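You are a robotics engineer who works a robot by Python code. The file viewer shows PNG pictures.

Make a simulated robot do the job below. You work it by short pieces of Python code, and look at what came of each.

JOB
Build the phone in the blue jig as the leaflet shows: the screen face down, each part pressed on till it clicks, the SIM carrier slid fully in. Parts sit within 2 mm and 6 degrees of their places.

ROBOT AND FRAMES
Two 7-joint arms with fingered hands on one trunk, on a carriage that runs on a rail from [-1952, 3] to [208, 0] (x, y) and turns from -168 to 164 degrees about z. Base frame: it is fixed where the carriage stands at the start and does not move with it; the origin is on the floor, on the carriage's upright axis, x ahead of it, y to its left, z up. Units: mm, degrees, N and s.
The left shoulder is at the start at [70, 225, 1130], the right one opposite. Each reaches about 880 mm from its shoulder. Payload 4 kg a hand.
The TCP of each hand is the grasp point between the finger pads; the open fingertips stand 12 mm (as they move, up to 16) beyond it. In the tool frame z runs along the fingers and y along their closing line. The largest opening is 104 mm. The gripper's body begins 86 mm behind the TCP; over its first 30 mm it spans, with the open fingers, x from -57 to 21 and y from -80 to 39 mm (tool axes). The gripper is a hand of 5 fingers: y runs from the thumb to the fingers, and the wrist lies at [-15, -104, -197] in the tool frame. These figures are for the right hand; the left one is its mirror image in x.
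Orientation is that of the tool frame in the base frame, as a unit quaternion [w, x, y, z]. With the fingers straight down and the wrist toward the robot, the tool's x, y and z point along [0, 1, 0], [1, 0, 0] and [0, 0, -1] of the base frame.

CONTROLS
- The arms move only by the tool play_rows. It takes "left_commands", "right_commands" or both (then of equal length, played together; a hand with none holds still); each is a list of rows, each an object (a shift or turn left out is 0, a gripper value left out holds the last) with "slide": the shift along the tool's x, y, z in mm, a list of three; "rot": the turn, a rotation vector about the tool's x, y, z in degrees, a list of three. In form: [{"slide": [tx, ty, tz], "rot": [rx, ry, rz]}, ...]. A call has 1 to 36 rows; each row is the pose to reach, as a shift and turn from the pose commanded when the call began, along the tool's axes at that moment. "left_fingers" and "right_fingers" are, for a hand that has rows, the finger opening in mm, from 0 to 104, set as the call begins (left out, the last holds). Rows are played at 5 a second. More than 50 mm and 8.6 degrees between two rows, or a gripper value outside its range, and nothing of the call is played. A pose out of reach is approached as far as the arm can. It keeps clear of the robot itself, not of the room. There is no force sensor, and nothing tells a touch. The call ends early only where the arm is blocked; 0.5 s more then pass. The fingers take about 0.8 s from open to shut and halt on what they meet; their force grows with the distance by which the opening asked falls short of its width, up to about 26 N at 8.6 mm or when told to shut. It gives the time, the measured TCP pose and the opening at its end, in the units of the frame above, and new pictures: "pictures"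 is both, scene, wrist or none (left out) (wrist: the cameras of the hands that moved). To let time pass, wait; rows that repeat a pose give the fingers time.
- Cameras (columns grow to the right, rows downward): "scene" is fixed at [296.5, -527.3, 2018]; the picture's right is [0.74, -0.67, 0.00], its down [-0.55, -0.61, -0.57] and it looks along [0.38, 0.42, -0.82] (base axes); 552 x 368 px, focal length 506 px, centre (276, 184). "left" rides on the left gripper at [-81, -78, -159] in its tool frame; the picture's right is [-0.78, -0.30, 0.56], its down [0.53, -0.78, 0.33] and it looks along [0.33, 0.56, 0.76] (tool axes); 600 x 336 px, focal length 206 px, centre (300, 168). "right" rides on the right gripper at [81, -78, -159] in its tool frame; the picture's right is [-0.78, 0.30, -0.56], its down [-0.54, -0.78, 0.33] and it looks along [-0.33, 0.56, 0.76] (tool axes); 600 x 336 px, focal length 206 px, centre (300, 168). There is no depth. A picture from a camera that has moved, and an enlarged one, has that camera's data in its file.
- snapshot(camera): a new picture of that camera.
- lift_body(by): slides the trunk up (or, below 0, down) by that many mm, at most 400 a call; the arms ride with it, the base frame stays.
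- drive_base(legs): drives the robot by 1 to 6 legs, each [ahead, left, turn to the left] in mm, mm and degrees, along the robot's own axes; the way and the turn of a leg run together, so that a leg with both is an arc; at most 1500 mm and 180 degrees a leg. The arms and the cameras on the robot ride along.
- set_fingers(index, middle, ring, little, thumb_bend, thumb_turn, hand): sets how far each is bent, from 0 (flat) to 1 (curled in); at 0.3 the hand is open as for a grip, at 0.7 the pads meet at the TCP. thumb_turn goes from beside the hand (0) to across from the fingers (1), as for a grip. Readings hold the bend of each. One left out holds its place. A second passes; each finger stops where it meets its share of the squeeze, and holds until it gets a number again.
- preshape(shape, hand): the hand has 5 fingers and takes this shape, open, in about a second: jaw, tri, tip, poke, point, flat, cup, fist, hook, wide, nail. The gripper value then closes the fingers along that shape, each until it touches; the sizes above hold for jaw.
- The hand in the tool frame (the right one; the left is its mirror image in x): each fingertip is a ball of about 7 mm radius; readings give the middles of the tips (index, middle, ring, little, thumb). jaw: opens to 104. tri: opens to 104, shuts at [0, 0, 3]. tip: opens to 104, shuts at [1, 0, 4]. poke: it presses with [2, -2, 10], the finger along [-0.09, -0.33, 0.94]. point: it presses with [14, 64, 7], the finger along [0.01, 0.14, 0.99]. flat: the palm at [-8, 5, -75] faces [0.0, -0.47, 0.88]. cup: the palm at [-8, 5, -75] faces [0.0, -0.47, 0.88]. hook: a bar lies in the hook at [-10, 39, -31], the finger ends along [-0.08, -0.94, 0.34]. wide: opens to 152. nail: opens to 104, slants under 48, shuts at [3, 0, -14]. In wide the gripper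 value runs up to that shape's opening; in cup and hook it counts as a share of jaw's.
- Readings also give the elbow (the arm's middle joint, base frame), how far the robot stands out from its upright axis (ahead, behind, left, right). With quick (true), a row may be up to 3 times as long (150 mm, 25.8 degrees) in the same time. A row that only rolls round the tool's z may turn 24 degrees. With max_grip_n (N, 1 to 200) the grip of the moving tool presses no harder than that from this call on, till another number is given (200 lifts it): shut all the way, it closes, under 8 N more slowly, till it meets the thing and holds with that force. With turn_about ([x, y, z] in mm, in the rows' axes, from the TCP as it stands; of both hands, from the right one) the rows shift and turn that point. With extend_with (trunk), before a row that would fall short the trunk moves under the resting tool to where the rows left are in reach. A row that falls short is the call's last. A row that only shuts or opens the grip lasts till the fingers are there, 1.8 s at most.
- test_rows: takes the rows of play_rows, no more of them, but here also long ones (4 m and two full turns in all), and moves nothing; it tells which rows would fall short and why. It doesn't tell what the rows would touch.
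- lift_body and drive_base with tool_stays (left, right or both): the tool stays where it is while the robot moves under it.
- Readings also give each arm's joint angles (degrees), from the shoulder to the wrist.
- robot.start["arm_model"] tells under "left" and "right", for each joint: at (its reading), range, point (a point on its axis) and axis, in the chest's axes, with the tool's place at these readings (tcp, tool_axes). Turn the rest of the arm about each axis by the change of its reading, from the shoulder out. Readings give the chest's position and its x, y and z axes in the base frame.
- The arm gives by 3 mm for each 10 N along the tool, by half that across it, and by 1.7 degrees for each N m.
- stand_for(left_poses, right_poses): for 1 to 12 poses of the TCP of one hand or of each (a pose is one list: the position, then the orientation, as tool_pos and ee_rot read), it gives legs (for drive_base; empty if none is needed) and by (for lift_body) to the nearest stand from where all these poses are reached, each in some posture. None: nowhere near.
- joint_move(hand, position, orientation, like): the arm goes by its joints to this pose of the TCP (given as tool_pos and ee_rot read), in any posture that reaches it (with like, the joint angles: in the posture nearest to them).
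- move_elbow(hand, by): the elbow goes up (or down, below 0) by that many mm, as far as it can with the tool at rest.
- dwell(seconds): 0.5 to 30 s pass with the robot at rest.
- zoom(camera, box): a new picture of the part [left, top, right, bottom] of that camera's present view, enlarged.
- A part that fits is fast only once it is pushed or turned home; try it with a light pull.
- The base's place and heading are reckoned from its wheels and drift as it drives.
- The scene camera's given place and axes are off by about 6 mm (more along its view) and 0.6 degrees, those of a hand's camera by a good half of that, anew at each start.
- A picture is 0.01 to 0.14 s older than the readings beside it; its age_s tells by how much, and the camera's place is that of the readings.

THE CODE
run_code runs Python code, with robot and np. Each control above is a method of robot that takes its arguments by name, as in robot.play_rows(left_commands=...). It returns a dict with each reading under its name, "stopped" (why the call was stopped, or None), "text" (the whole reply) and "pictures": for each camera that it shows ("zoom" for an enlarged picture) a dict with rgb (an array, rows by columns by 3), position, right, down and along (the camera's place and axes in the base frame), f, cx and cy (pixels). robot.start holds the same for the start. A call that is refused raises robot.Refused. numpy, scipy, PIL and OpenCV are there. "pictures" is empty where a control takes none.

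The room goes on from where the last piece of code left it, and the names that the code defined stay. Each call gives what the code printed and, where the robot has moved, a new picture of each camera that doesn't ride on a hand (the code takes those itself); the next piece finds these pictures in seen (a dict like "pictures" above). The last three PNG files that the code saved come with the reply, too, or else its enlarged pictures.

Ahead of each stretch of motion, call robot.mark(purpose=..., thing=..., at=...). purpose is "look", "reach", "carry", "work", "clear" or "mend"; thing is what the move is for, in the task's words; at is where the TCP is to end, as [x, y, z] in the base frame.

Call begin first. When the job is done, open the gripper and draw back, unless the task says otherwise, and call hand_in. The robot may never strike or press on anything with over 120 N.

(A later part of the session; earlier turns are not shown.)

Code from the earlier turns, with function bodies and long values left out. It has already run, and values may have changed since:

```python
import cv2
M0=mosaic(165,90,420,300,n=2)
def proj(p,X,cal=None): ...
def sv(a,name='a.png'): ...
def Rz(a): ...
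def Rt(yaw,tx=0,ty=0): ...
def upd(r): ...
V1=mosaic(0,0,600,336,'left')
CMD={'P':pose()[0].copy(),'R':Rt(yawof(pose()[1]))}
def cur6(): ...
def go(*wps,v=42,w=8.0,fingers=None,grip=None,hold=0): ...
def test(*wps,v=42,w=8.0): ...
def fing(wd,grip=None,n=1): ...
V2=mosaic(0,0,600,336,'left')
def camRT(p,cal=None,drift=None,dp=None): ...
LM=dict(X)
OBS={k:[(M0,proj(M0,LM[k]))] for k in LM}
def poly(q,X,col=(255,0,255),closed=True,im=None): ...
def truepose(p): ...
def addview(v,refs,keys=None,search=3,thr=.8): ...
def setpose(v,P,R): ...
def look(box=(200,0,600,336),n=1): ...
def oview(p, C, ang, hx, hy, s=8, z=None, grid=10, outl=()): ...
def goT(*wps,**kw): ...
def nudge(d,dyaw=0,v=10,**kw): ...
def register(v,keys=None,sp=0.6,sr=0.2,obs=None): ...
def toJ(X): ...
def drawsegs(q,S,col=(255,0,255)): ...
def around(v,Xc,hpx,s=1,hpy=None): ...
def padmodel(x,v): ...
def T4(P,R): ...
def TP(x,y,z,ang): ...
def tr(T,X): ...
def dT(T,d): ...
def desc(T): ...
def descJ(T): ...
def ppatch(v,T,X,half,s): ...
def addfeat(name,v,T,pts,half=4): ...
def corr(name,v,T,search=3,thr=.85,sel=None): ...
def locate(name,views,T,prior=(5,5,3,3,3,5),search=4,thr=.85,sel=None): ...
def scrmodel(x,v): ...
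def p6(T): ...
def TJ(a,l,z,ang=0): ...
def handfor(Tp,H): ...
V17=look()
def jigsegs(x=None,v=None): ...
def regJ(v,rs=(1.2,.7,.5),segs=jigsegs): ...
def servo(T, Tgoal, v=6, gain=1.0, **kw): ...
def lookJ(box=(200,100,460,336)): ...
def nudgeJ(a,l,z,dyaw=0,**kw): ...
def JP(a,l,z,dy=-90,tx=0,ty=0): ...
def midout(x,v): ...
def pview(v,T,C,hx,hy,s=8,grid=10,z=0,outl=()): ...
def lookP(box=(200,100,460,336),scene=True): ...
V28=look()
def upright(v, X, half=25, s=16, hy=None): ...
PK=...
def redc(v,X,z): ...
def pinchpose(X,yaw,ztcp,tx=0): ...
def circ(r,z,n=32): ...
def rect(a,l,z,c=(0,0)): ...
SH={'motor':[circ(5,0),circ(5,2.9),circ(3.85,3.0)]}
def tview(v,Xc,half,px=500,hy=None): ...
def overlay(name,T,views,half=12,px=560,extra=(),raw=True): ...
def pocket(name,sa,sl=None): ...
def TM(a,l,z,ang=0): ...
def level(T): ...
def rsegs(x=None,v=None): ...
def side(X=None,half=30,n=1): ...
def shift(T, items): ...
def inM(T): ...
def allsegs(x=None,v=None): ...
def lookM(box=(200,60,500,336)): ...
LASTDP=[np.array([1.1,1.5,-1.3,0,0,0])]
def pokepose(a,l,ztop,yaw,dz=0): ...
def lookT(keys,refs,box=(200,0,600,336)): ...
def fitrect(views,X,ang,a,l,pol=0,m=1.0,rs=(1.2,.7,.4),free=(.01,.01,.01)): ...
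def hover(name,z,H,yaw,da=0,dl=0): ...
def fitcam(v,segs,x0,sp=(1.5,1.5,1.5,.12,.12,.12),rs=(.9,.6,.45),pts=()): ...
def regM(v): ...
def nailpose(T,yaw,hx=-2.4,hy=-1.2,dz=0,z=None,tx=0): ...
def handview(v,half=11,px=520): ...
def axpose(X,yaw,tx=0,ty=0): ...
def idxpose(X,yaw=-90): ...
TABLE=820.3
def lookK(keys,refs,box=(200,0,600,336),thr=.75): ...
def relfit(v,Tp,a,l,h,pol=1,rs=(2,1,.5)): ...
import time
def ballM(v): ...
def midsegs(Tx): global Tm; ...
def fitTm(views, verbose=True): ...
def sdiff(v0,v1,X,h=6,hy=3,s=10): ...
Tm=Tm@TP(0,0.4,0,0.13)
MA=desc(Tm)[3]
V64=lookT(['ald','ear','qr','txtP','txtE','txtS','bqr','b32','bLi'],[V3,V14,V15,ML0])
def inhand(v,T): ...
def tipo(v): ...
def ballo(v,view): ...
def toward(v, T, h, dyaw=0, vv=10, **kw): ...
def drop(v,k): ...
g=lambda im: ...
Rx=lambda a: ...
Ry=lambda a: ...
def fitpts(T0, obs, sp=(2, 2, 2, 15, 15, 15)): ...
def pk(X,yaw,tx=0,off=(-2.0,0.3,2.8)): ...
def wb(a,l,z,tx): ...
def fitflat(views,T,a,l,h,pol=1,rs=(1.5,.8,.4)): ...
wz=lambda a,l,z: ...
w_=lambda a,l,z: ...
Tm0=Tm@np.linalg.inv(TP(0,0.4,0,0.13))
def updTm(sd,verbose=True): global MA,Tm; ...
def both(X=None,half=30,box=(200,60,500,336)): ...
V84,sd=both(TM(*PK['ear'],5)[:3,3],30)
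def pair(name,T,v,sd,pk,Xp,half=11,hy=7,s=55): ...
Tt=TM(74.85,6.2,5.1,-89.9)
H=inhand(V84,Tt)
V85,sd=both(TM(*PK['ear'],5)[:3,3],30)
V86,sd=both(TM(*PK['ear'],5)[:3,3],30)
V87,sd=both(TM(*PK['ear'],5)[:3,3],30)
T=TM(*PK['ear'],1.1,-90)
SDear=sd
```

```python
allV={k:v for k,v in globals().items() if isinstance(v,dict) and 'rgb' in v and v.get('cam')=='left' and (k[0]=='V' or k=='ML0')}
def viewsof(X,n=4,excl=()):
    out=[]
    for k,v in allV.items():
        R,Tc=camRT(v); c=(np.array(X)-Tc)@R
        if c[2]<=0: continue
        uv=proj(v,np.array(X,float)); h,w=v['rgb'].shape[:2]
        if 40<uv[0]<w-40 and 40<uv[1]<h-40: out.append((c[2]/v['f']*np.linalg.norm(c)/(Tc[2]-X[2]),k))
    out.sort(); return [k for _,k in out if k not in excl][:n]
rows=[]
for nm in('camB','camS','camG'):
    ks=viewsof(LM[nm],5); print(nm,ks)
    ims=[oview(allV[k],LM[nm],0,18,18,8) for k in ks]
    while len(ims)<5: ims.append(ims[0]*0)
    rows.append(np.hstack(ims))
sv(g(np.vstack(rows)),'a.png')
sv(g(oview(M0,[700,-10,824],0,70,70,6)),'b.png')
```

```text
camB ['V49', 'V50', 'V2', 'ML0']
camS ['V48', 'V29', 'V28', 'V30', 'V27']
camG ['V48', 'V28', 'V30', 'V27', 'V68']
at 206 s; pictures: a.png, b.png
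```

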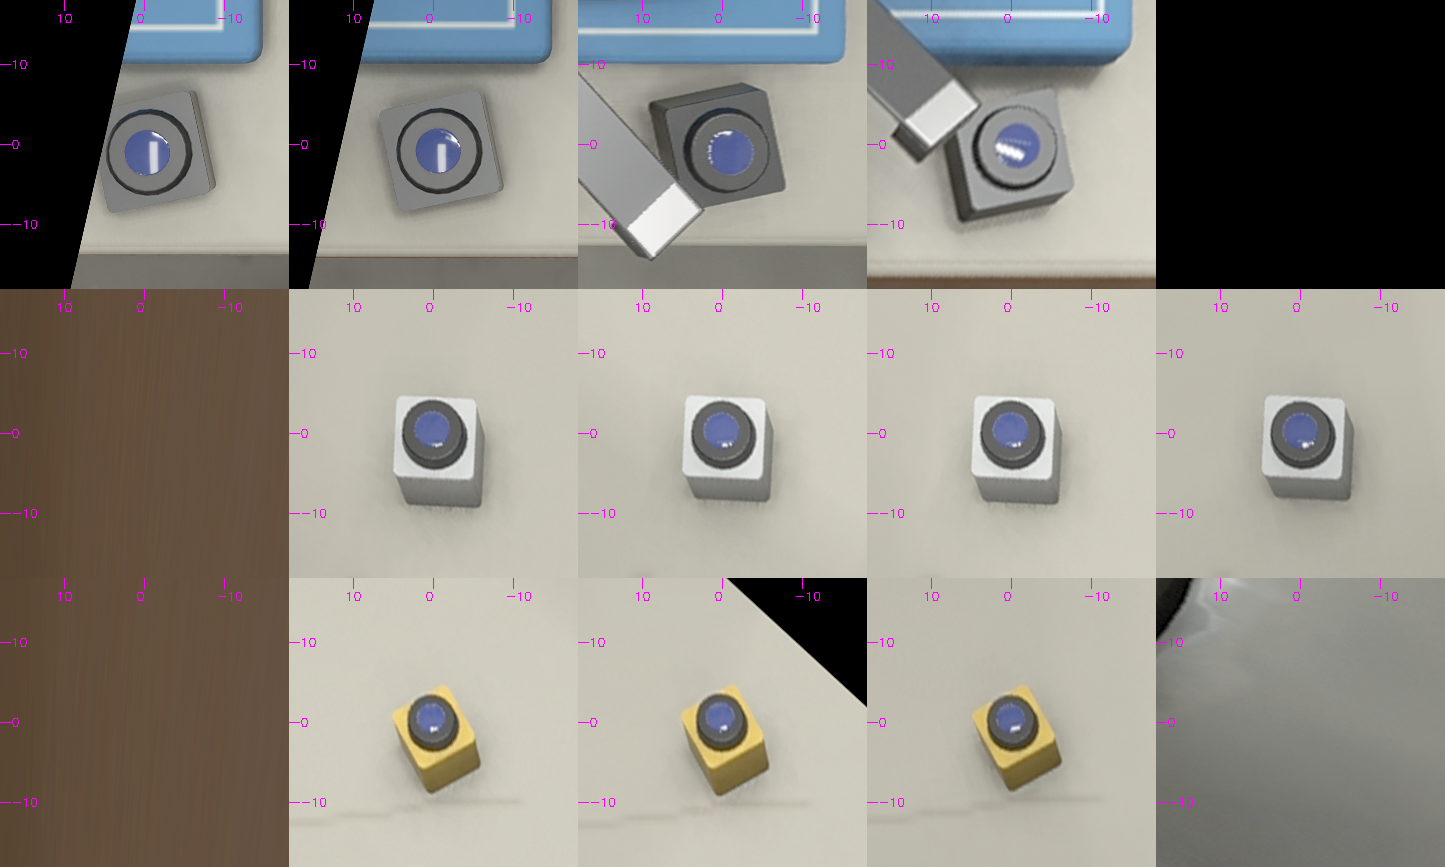

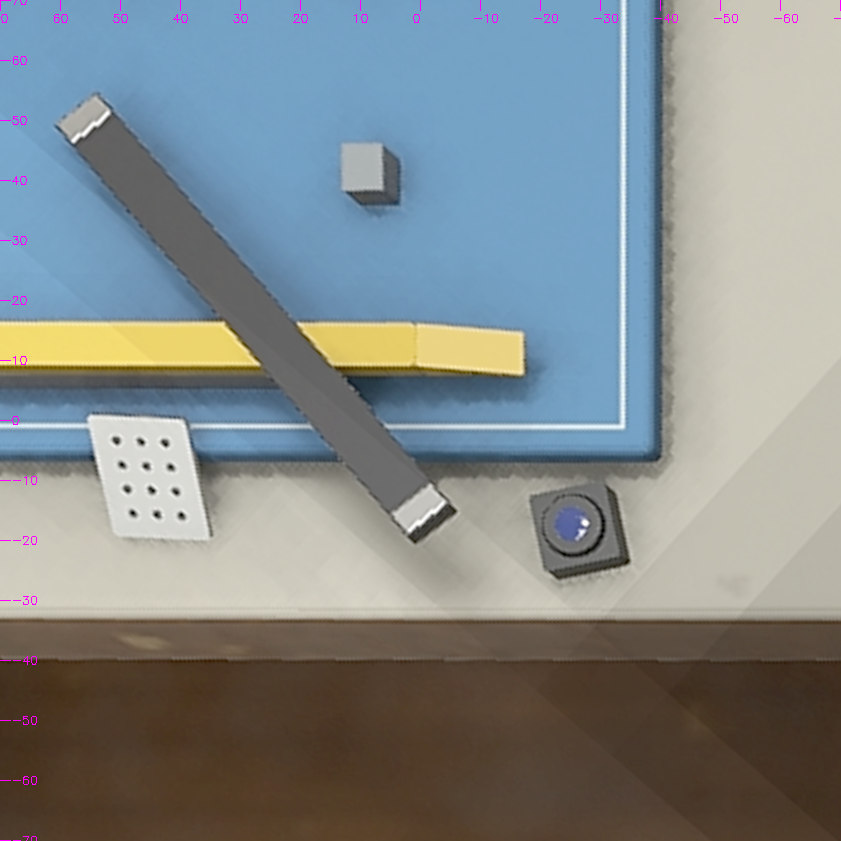

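```python
yw=20
pp=pk(TM(72.0,6.0,3.65+7+4)[:3,3],yw,0,(-2.3,0.3,3.0))
robot.mark(purpose='work',thing='earpiece',at=[pp[0],pp[1],pp[2]-5])
c=cur6()
go([c[0],c[1],862,c[3]+5],[pp[0],pp[1],884,yw],v=35,w=8.4)
upd(robot.preshape(shape='poke',hand='left'))
OFF=np.array([0,0.5,-0.5]); goT(pp,v=25)
V88,sd=both(TM(*PK['ear'],5)[:3,3],30); print(ballM(V88),V88['tips'][0])
sv(g(overlay('ear',T,[V88,sd],16,650,extra=ballo(V88,sd)[:1],raw=False)),'a.png')
```

```text
t 209.6 at [ 955.9 -207.6  883.2] err [-0.12  1.13 -0.8 ] rot err [-0.07 -0.09 -0.05] w 14.0
t 211.9 at [ 956.5 -208.6  866.9] err [ 0.48  0.63 -0.48] rot err [-0.07 -0.09 -0.21] w 0.0
phone shift [-0.21 -0.54  0.23] n 9 rms 0.04
regM pts 5 inl 60 dp [ 2.64  2.45 -2.16  0.15  0.06  0.02] true [ 958.21 -209.19  866.05] -cmd [ 2.19  0.05 -1.33]
[74.19  5.75 14.42] [-1.8  0.5  2.4]
at 212 s; pictures: scene, a.png
```

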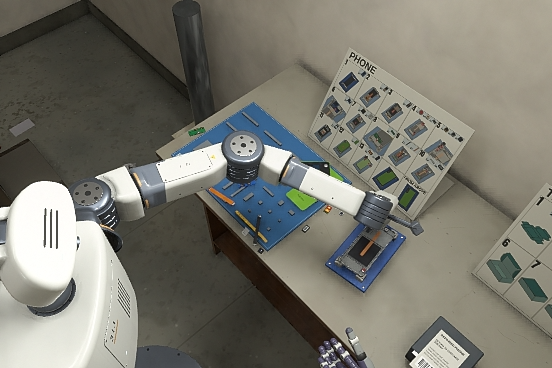

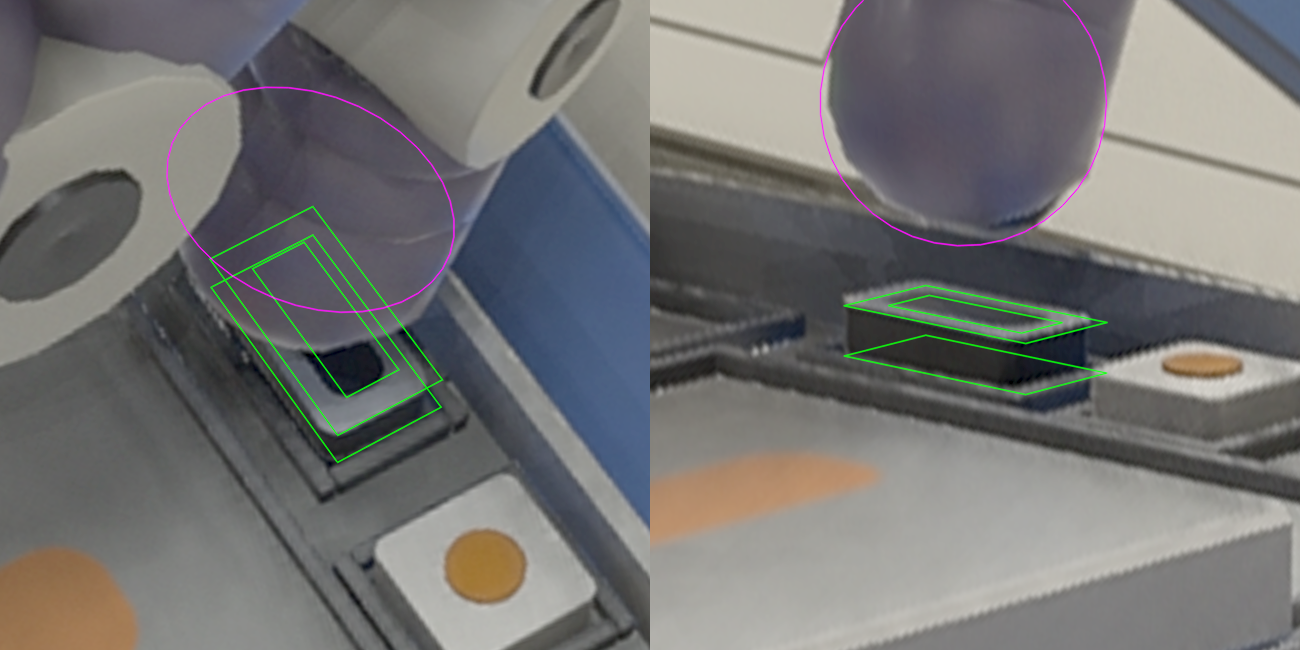

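```python
def ballpair(name,T,v,sd,half=16,px=650,idx=(0,)):
    return g(np.hstack([overlay(name,T,[w],half,px,extra=[ballo(v,w)[i] for i in idx],raw=False) for w in(v,sd)]))
c=cur6(); RJ=Rz(MA); w_=lambda a,l,z:list(c+np.r_[RJ@np.array([a,l,z],float),0,0,0])
go(w_(-1.7,0.6,-2.5),w_(-1.7,0.6,-11),v=9,hold=1)
V89,sd=both(TM(*PK['ear'],5)[:3,3],30); print(ballM(V89),V89['tips'][0])
sv(ballpair('ear',TM(*PK['ear'],0,-90),V89,sd,12),'a.png')
```

```text
t 212.6 at [ 954.4 -209.6  861.8] err [ 0.15 -0.71  5.42] rot err [-0.23 -0.53 -0.05] w 0.0
side reg 7 [-1.42  0.34  0.5  -0.09  0.04 -0.13]
phone shift [-0.2  -0.55  0.18] n 10 rms 0.08
regM pts 5 inl 55 dp [ 1.63  0.31 -0.67  0.24  0.13 -0.05] true [ 956.03 -209.29  861.13] -cmd [ 1.78 -0.4   4.75]
[72.04  6.04  9.51] [-1.8  0.5  2.4]
at 213 s; pictures: scene, a.png
```

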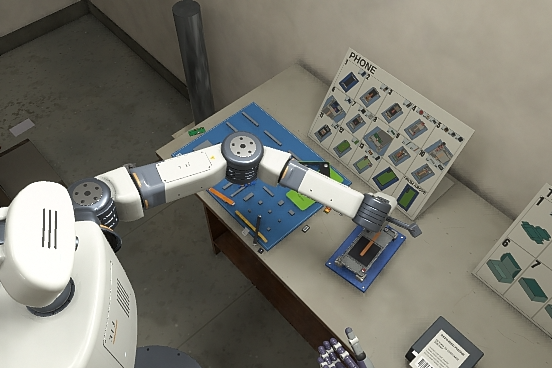

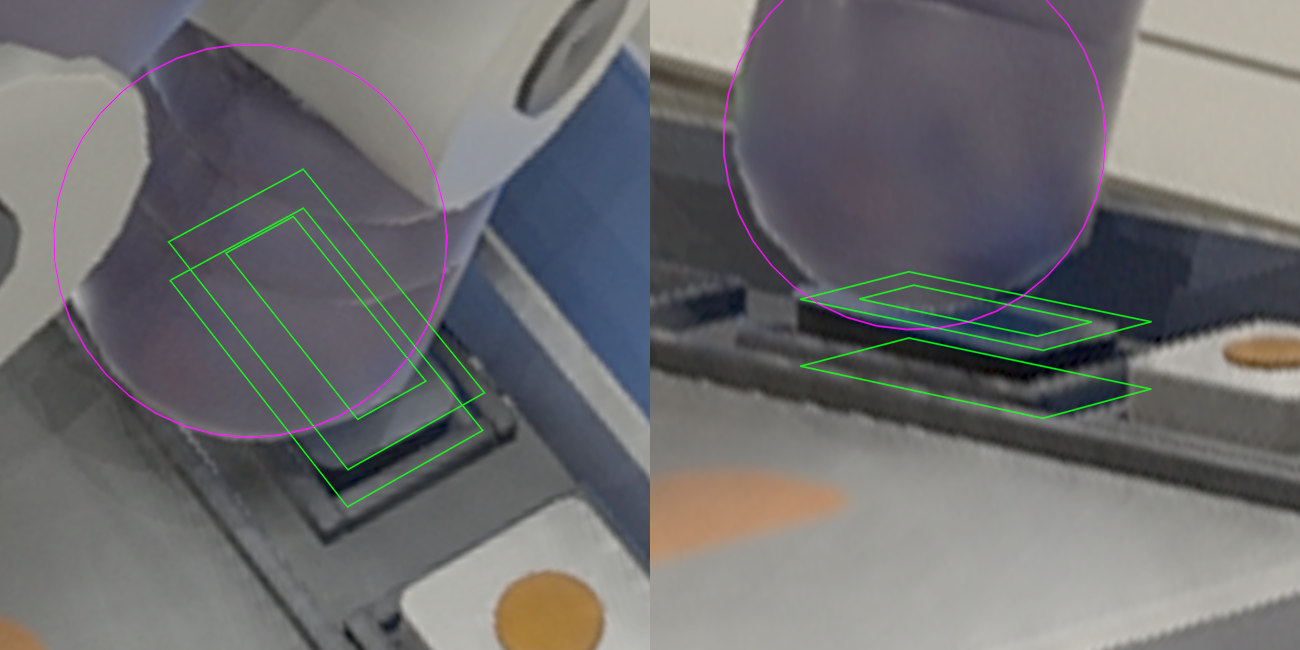

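```python
robot.mark(purpose='clear',thing='earpiece',at=list(CMD['P']+[0,8,30]))
c=cur6(); go([c[0],c[1],866,c[3]],[c[0],c[1]+8,886,c[3]+4],v=35)
V90,sd=both(TM(*PK['ear'],5)[:3,3],30,box=(200,0,600,336))
a=overlay('ear',TM(*PK['ear'],0,-90),[SDear,sd,V90],10,500)
sv(g(a),'a.png')
allV['V64']=V64
CAMS={}
for nm,ks,ang,s_ in(('camG',['V28','V30','V64','V17'],33,8),('camS',['V28','V30','V64','V17'],-2,10)):
    vs=[globals()[k] for k in ks]
    x=fitrect(vs,LM[nm]+[0,0,-1],ang,s_,s_,0,free=(1,1,3),rs=(1,.6,.4)); CAMS[nm]=x
    SH[nm]=[rect(s_,s_,0),rect(s_,s_,x[5]-TABLE)]
sv(np.vstack([g(overlay(nm,TP(CAMS[nm][0],CAMS[nm][1],TABLE,CAMS[nm][2]),[V28,V64,V17,side(LM[nm],20)],9,380,raw=False)) for nm in CAMS]),'b.png')
```

```text
t 213.4 at [ 953.9 -200.2  886.3] err [-0.35  0.69  0.3 ] rot err [ 0.03 -0.16  0.08] w 0.0
side reg 7 [-1.28  0.51  0.12 -0.07  0.06 -0.14]
phone shift [-0.15 -0.39  0.2 ] n 10 rms 0.07
regM pts 6 inl 66 dp [ 1.33 -0.36 -1.35  0.08  0.07 -0.14] true [ 955.23 -200.56  884.95] -cmd [ 0.98  0.33 -1.05]
fit [ 961.67 -103.73   28.71    7.97    8.04  824.14] n 48 inl 0.83 mad 0.03
fit [ 924.46 -100.63   -2.62    9.59   10.06  824.79] n 83 inl 0.83 mad 0.02
side reg 7 [-1.28  0.51  0.12 -0.07  0.06 -0.14]
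side reg 7 [-1.28  0.51  0.12 -0.07  0.06 -0.14]
at 213 s; pictures: scene, a.png, b.png
```

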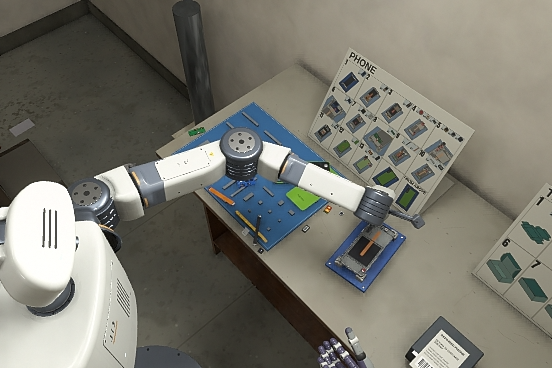

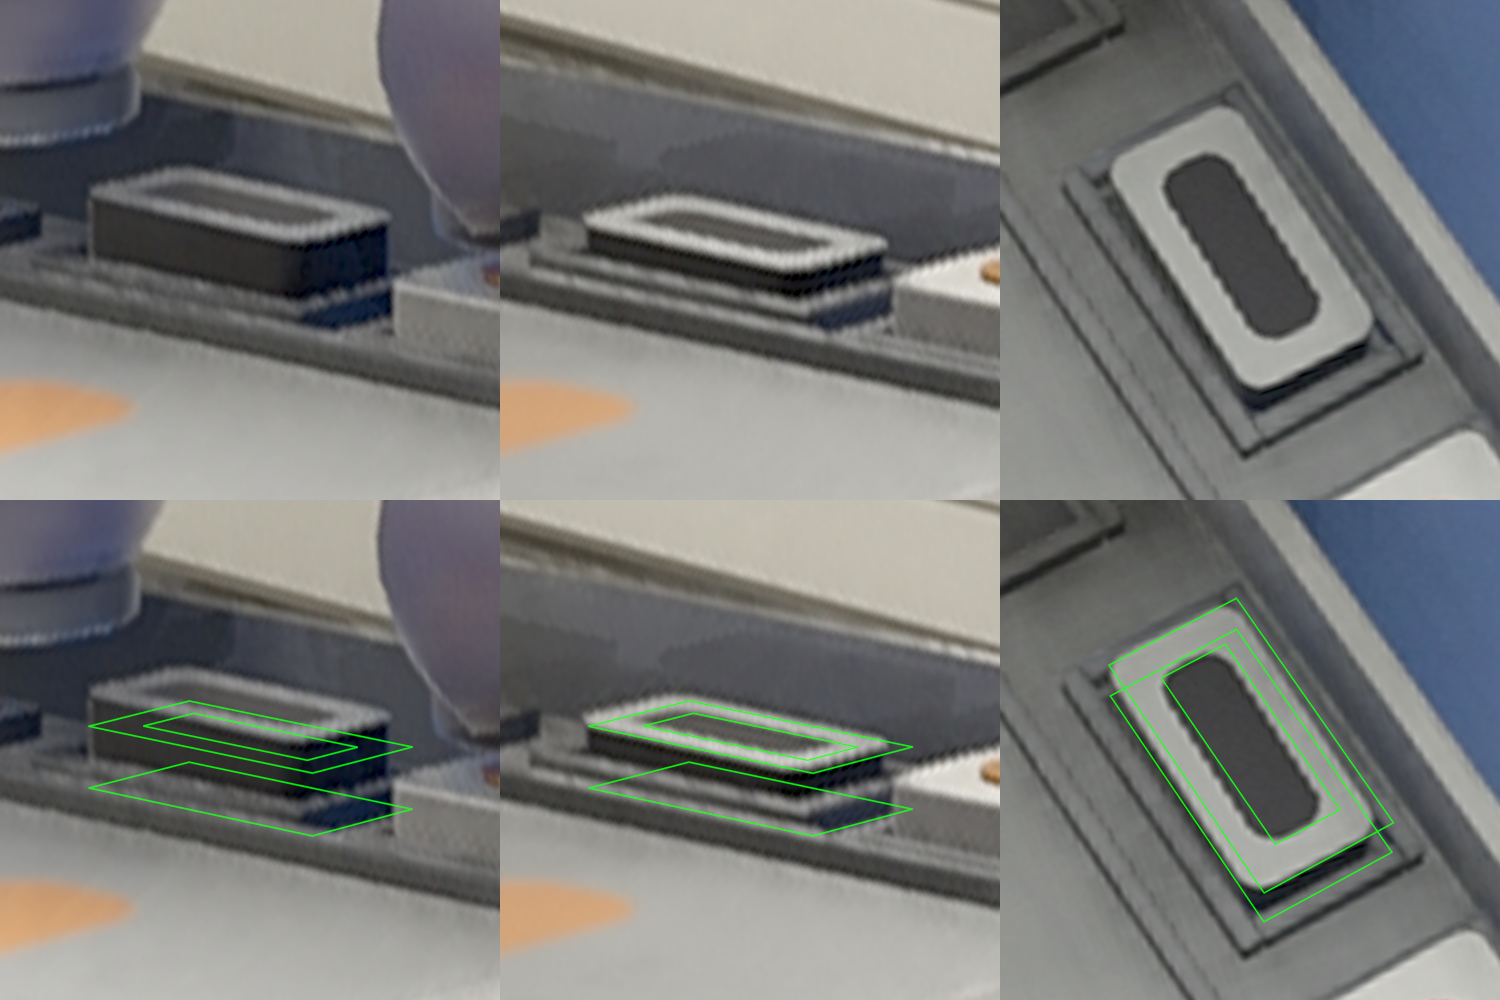

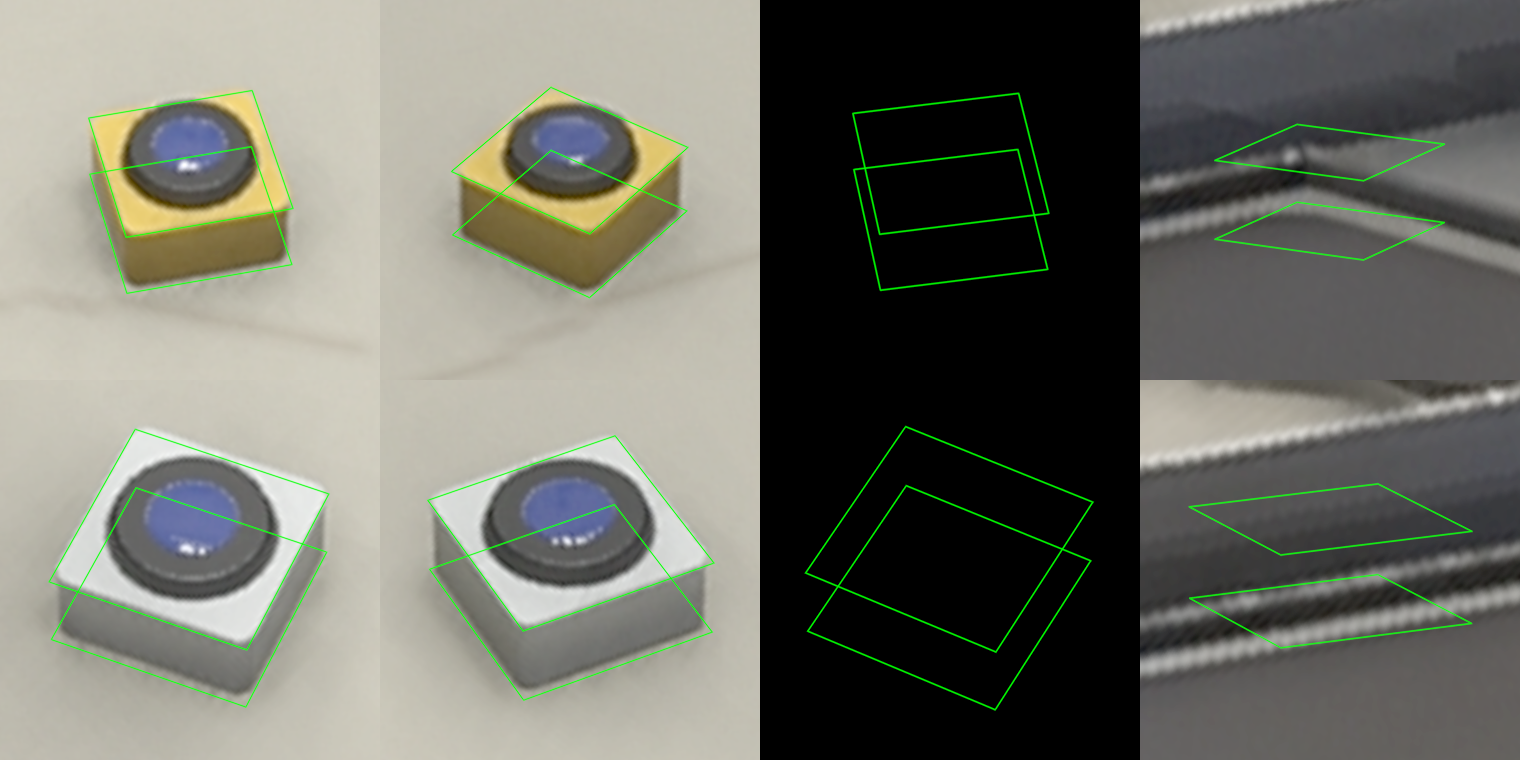

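```python
SH['camG']=[rect(8,8,0),rect(8,8,3.7),circ(3.1,4.6)]; SH['camS']=[rect(10,10,0),rect(10,10,4.2),circ(3.9,5.2)]
Tg=TP(961.67,-103.73,TABLE,28.7); yw=28.7+5.5
hv=nailpose(Tg,yw,-2.9,-1.2,9); OFF=np.array([0,0.5,-0.3])
test([960,-125,872,yw],hv)
robot.mark(purpose='reach',thing='gold camera',at=nailpose(Tg,yw,-2.9,-1.2,1.3)[:3])
upd(robot.preshape(shape='nail',hand='left'))
goT([959,-140,880,yw-3],[hv[0],hv[1]-3,858,yw],hv,v=40,fingers=11,grip=10)
V91=lookK(['sFL','sNL','camS','camG','sim1','sim2','lens'],[V64,V28,V17,V1,V2,M0],box=(150,0,600,336)); print(desc(inhand(V91,Tg)),V91['tips'][[0,4]])
sv(np.hstack([g(overlay('camG',Tg,[V91],20,700,raw=False,extra=ballo(V91,V91))),cv2.resize(V91['rgb'],(937,700),interpolation=cv2.INTER_AREA)]),'a.png')
```

```text
every row is in reach
left fingertips at the last pose, as now bent (base frame): [[962.0, -102.0, 819.0], [952.0, -95.0, 869.0], [941.0, -84.0, 877.0], [932.0, -75.0, 883.0], [961.0, -107.0, 863.0]]
t 215.9 at [ 959.9 -101.2  821.9] err [-1.13 -0.04 -0.1 ] rot err [-0.26  0.01  0.11] w 17.6
sFL 0.95 [-1.9 -0.8]; camG 0.79 [-1.9 -0.8]; 
reg n 2 dp [ 1.89  0.72  0.09 -0.   -0.   -0.03] rms 0.23 true [ 961.79 -100.48  821.99] -cmd [ 0.75  0.68 -0.01]
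[  -2.62   -1.92    1.71   95.58    0.13 -179.77] [[ -3.   13.5 -12.8]
 [ -3.9 -15.9 -14.9]]
at 216 s; pictures: scene, a.png
```

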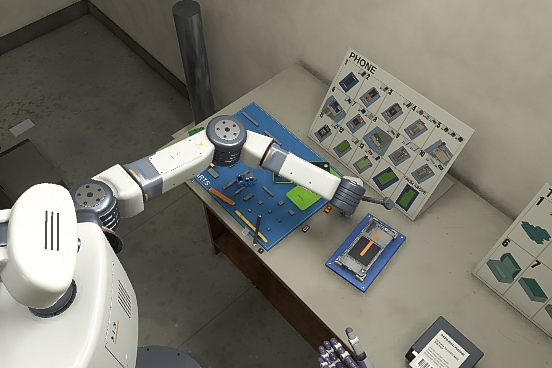

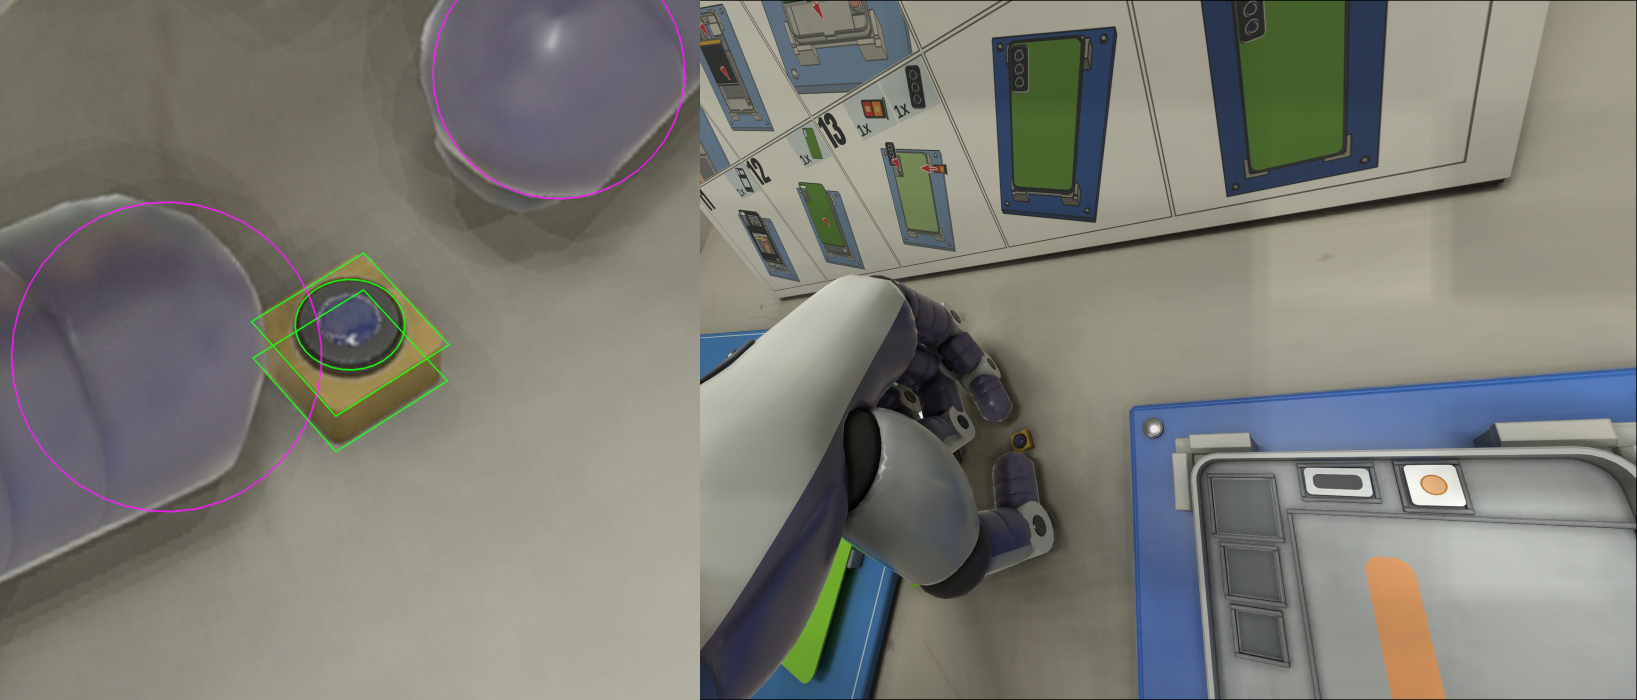

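```python
dp0=V91['dp'].copy(); LASTDP.append(dp0); 
ob=[(LM[k],uv) for k in('sFL','camG') for p,uv in OBS[k] if p is V91]
x,n=fitcam(V91,allsegs(),dp0,pts=ob); print(x,n,truepose(V91)[0]); print(desc(inhand(V91,Tg)))
ol=[rect(13.7,13.7,1.2,PK['camB']),rect(10.7,10.7,1.2,PK['camS']),rect(8.7,8.7,1.2,PK['camG']),rect(6,12,2.55,PK['ear']),rect(8,8,3.6,PK['sens'])]
sv(g(pview(V91,Tm,(58,8),28,33,18,z=1.2,outl=ol)),'a.png')
```

```text
[ 1.87  0.32  0.69  0.04  0.03 -0.06] 34.44166666666666 [ 961.77 -100.88  822.59]
[  -2.29   -1.68    2.3    95.55    0.13 -179.82]
at 216 s; pictures: a.png
```

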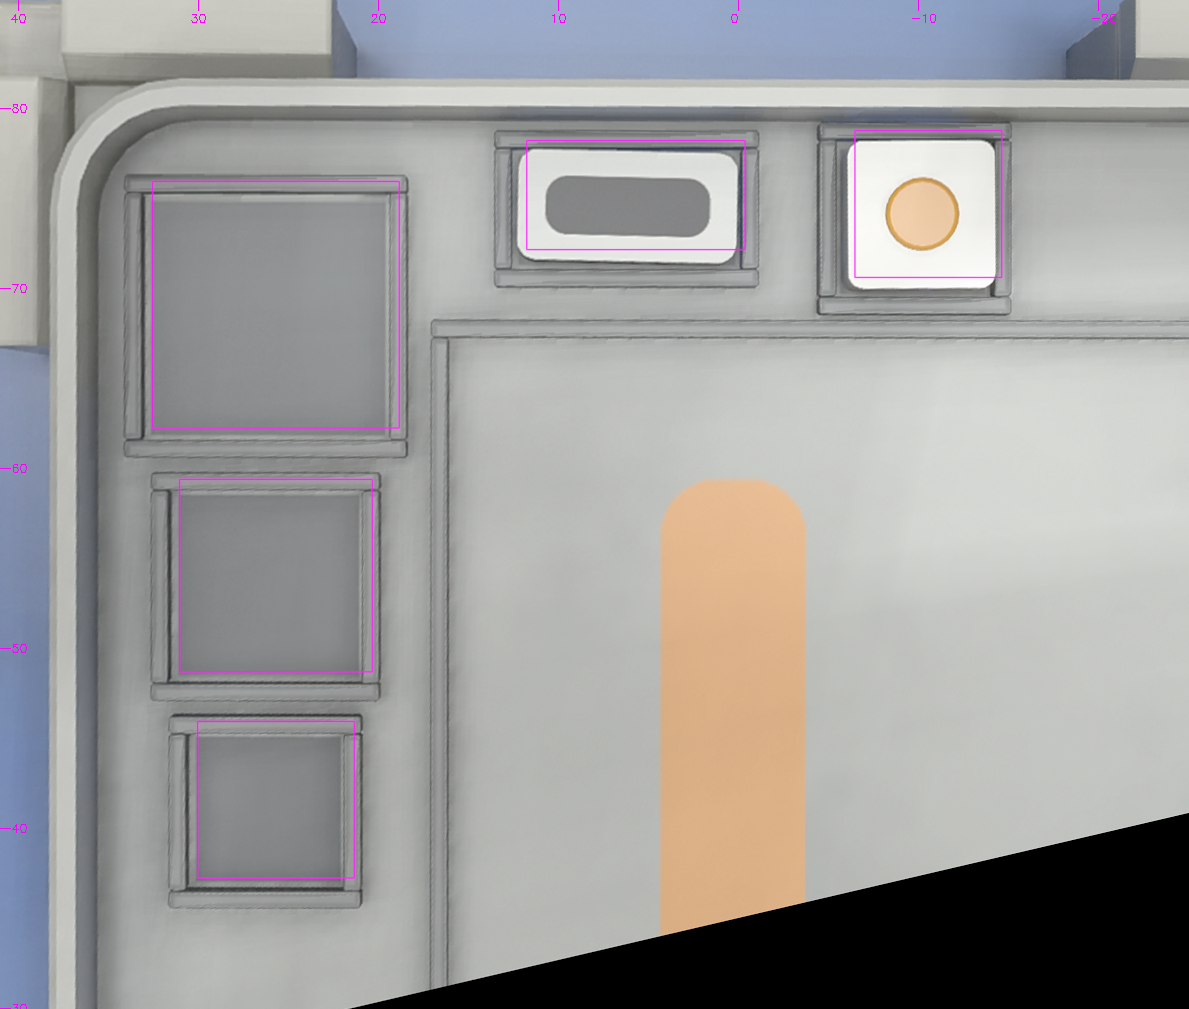

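```python
dpJ=V91['dp'].copy()
x,n=fitcam(V91,midsegs(Tm),dpJ,sp=(4,4,4,.12,.12,.2)); print(x,n)
sv(g(pview(V91,Tm,(58,8),28,33,18,z=1.2,outl=ol+[rect(163,74,5.75),rect(159.4,70.4,5.75),rect(120,8,0)])),'a.png')
```

```text
[ 1.71 -1.04  4.24 -0.01  0.    0.02] 6.000000000000001
at 216 s; pictures: a.png
```

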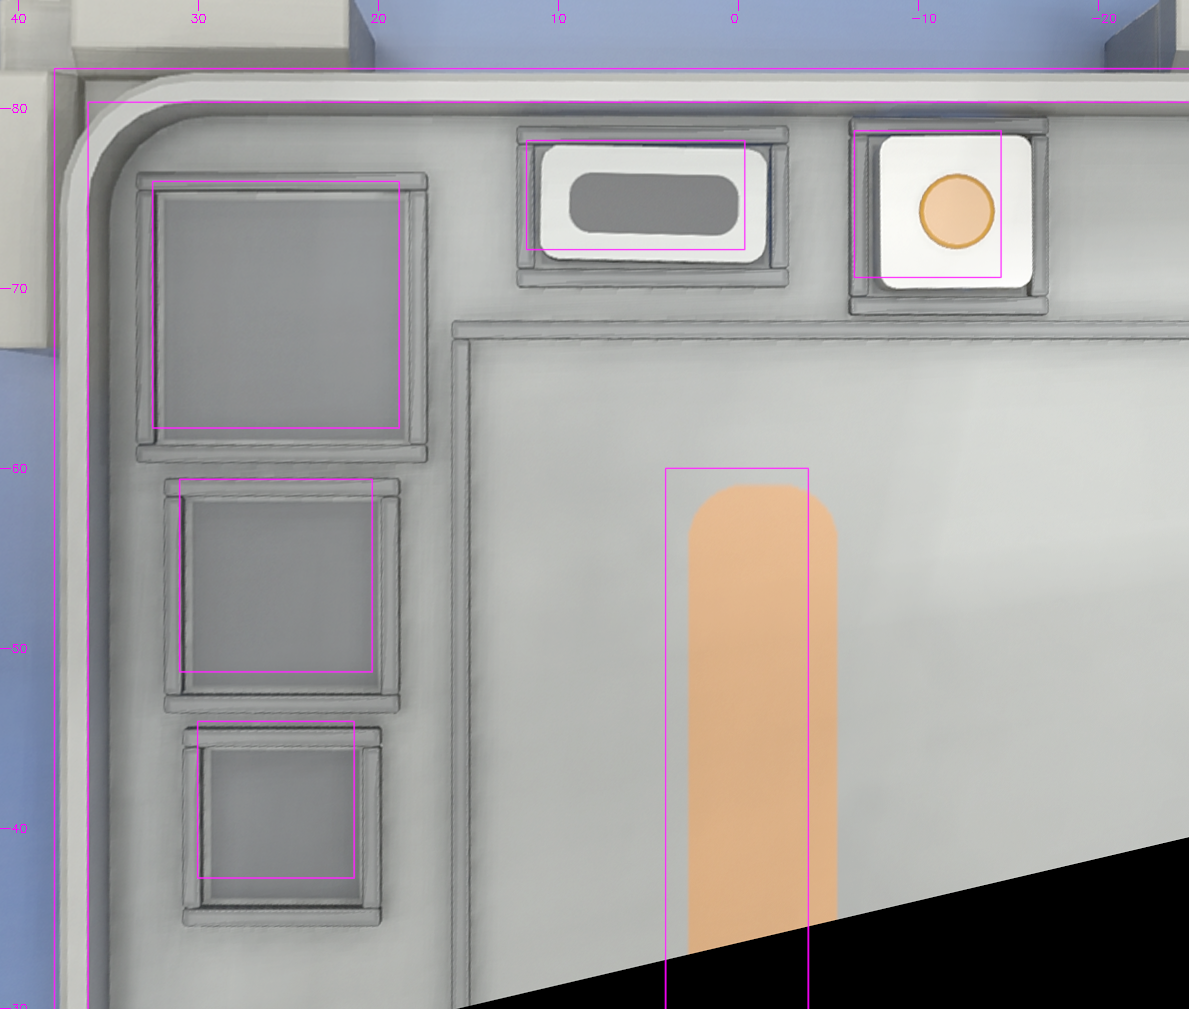

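```python
V91['dp']=dpJ.copy(); Tsave=Tm.copy()
Tm=Tsave@TP(-0.4,0.25,0,0)
for vv in ([V91],[V90],[V91,V90],[V87],[V84]): Tn=fitTm(vv)
Tm=Tsave
q=upright(sd,TM(0,0,0)[:3,3],100,9,40); q['rgb']=g(q['rgb'])
Tt=Tm@TP(-0.45,0.3,0,0)
for o in [rect(159.4,70.4,5.75),rect(163,74,5.75)]+ol: poly(q,tr(Tt,o),(255,0,255))
sv(q['rgb'],'a.png')
```

```text
Tm shift [ 0.09  0.18 -0.09] [array([ 1.92,  0.29,  0.67,  0.01,  0.  , -0.09])]
Tm shift [-0.28 -0.29  0.05] [array([ 0.67, -0.68, -0.18,  0.  ,  0.  , -0.02])]
Tm shift [-0.2  -0.06  0.02] [array([ 1.87,  0.28,  0.64,  0.03, -0.01, -0.05]), array([ 0.76, -0.66, -0.06,  0.02,  0.04, -0.13])]
Tm shift [-0.16  0.18 -0.22] [array([-0.48,  0.42, -0.54,  0.01,  0.03, -0.06])]
Tm shift [-0.19  0.1  -0.29] [array([ 0.99,  0.46,  0.13,  0.02, -0.  , -0.11])]
at 216 s; pictures: a.png
```

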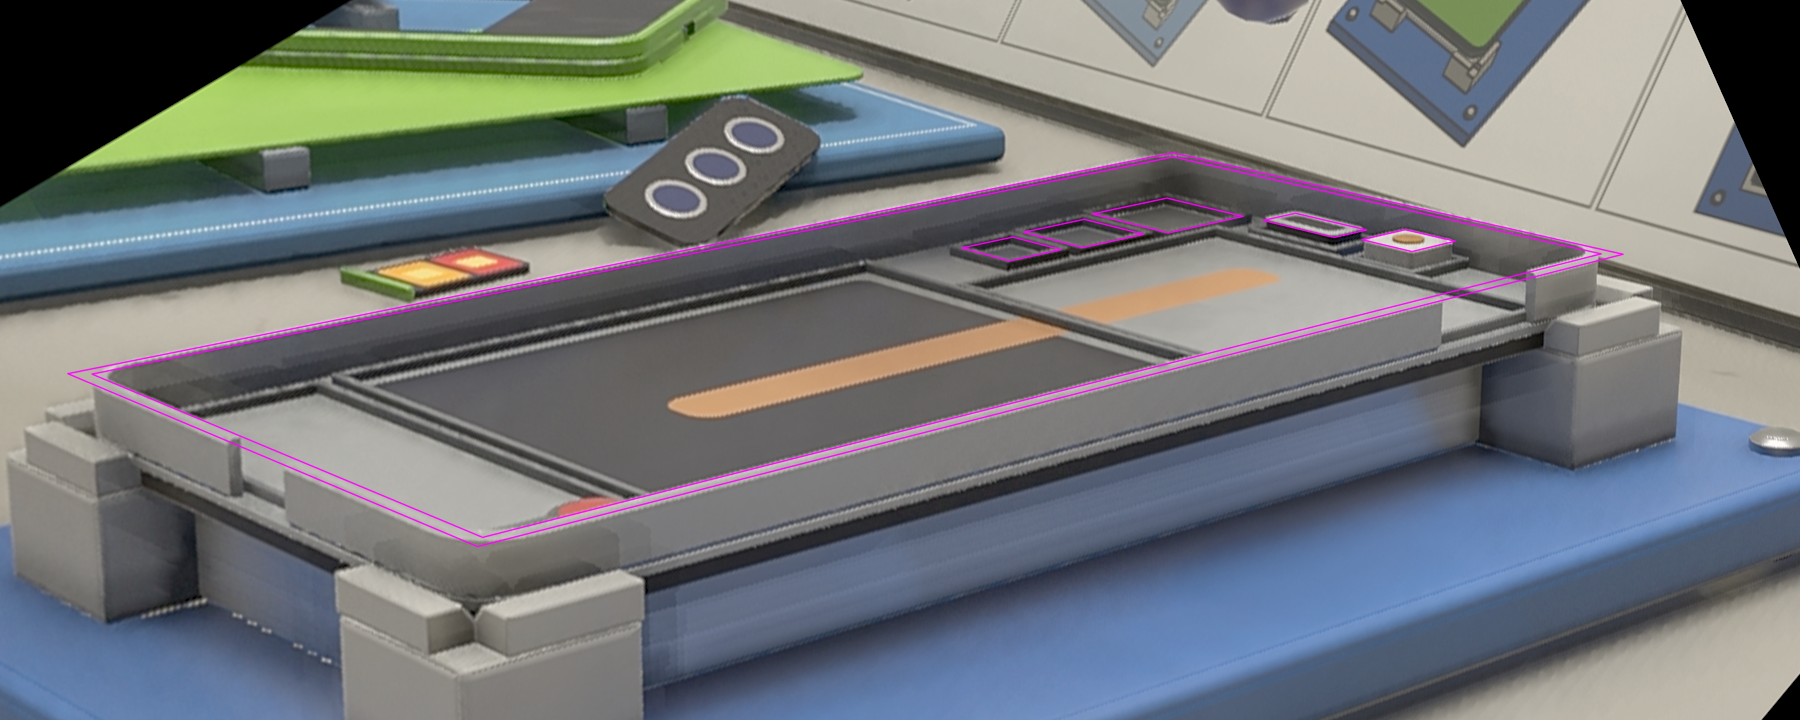

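```python
Tm0=Tm0@TP(-0.55,0.3,0,-0.05); updTm(sd)
toward(V91,Tg,[-2.8,-2.0,-6.1],vv=12)
def lookJig(X=None,box=(150,0,600,336),keys=('sFL','sNL','camS','camG'),refs=None):
    time.sleep(1); v=look(box)
    if np.linalg.norm(v['raw'][0]-v['pose'][0])>4: setpose(v,*v['raw'])
    addview(v,refs or [V91,V64,V28,V17,V1,V2,M0],keys=list(keys),search=4,thr=.8)
    ob=[(LM[k],uv) for k in keys for p,uv in OBS[k] if p is v]
    if ob: register(v,obs=ob,sp=1.5,sr=.12)
    else: v['dp']=np.zeros(6)
    x,n=fitcam(v,allsegs(),v['dp'],pts=ob); print('edges',n,x,'true',truepose(v)[0],'-cmd',truepose(v)[0]-CMD['P']); return v
V92=lookJig(); print(desc(inhand(V92,Tg)),V92['tips'][[0,4]],V92['w'])
sv(g(overlay('camG',Tg,[V92],18,800,raw=False,extra=ballo(V92,V92))),'a.png')
```

```text
phone shift [-0.15 -0.39  0.21] n 10 rms 0.07
move [-0.03  0.57 -8.4 ]
t 216.8 at [ 961.5 -100.4  813.1] err [ 0.5   0.19 -0.5 ] rot err [-0.26  0.01  0.01] w 11.7
sFL 1.00 [ 0.3 -0.6]; 
reg n 1 dp [-0.3   0.51  0.25 -0.   -0.   -0.  ] rms 0.02 true [961.2  -99.89 813.35] -cmd [ 0.19  0.7  -0.25]
edges 31.953488372093023 [-0.28  0.21  0.48  0.05 -0.01  0.  ] true [ 961.22 -100.19  813.58] -cmd [ 0.21  0.4  -0.01]
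[  -3.2    -1.63   -6.7    95.51    0.1  -179.82] [[ -3.7  13.1 -14.1]
 [ -2.9 -14.  -15.6]] 11.7
at 217 s; pictures: scene, a.png
```

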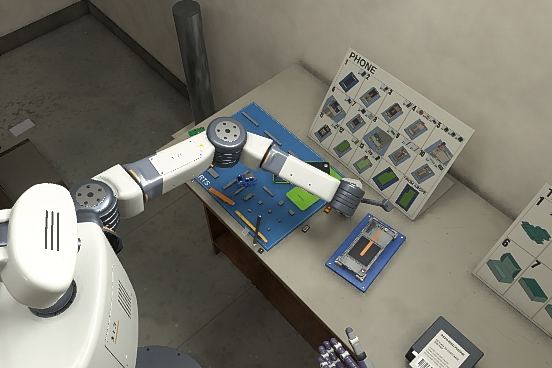

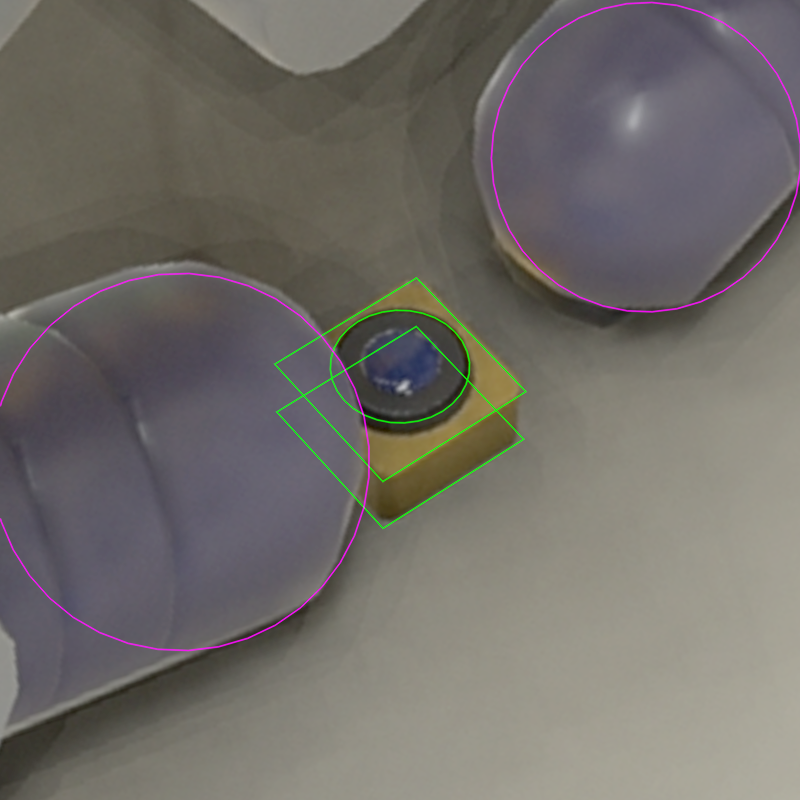

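```python
fing(0,10)
time.sleep(1); v0=look((200,60,500,336))
robot.mark(purpose='carry',thing='gold camera',at=list(TM(*PK['camG'],-5)[:3,3]))
nudge([0,0,11],v=22)
V93=lookJig(keys=('sFL',))
H=T4(np.array([-3.1,-2.0,-6.5]),Rt(yw).T@Rz(28.7)); T=T4(*truepose(V93))@H; print(V93['tips'][[0,4]])
sv(g(np.hstack([handview(v0,11,500),handview(V93,11,500),overlay('camG',T,[V93],11,500,raw=False)])),'a.png')
```

```text
w 4.4 [[-4.2, 6.5, -15.0], [8.7, -3.3, -50.4], [24.9, -7.1, -59.4], [36.7, -7.7, -65.4], [-3.2, -10.8, -14.1]] [0.4  0.99 1.  ]
t 218.6 at [962.  -99.3 824.2] err [ 1.    1.29 -0.4 ] rot err [-0.26  0.01  0.01] w 3.5
sFL 1.00 [0.5 0.6]; 
reg n 1 dp [-0.42 -0.44 -0.46  0.   -0.   -0.  ] rms 0.02 true [961.58 -99.74 823.74] -cmd [ 0.58  0.85 -0.85]
edges 32.88333333333333 [-0.47 -0.92  0.37  0.06 -0.   -0.01] true [ 961.53 -100.22  824.57] -cmd [ 0.53  0.37 -0.03]
[[ -4.2   6.5 -15. ]
 [ -3.2 -10.8 -14.1]]
at 219 s; pictures: scene, a.png
```

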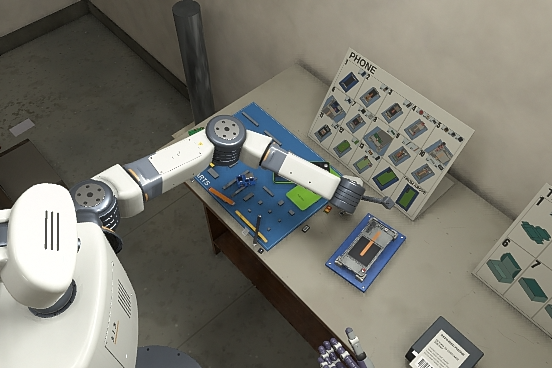

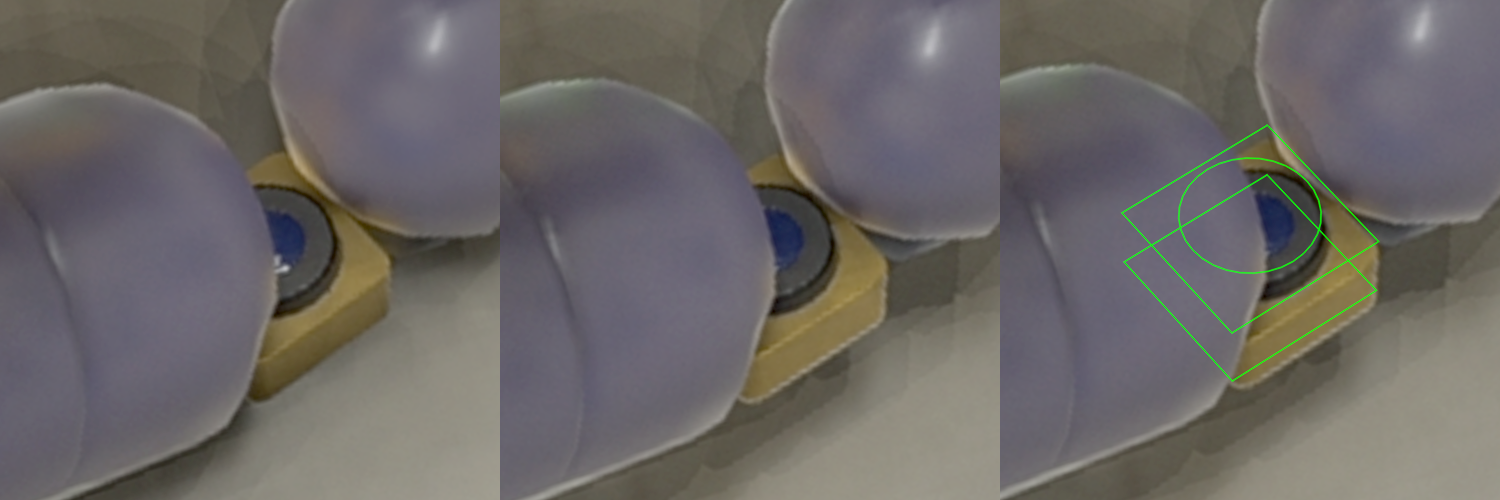

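```python
H=T4(np.array([-3.3,-2.1,-5.9]),Rt(yw).T@Rz(28.7))
yw=yw-(28.7-MA); hv=hover('camG',8,H,yw); OFF=np.array([0.7,0.5,-0.8])
goT([958,-108,846,31],[945,-150,860,22],[hv[0]+2,hv[1]+6,858,yw],hv,v=32)
V94,sd=both(TM(*PK['camG'],5)[:3,3],30); T=T4(*truepose(V94))@H; print(inM(T),V94['tips'][[0,4]],V94['w'])
sv(pair('camG',T,V94,sd,pocket('camG',8.7),TM(*PK['camG'],6)[:3,3],12,9,42),'a.png')
```

```text
t 220.0 at [ 923.9 -191.5  851.2] err [-0.23  0.75 -0.98] rot err [-0.07 -0.09 -0.09] w 1.9
side reg 7 [-0.76 -0.18 -0.24 -0.07  0.09 -0.13]
phone shift [-0.18 -0.44  0.17] n 8 rms 0.05
regM pts 7 inl 77 dp [-0.37  0.32  0.8   0.02  0.13  0.08] true [ 923.53 -191.18  852.  ] -cmd [-0.6   1.07 -0.18]
[40.41 26.53  8.62  0.03 -0.07  0.  ] [[ -6.2   6.9 -13.4]
 [ -3.2 -10.8 -14.1]] 1.9
at 220 s; pictures: scene, a.png
```

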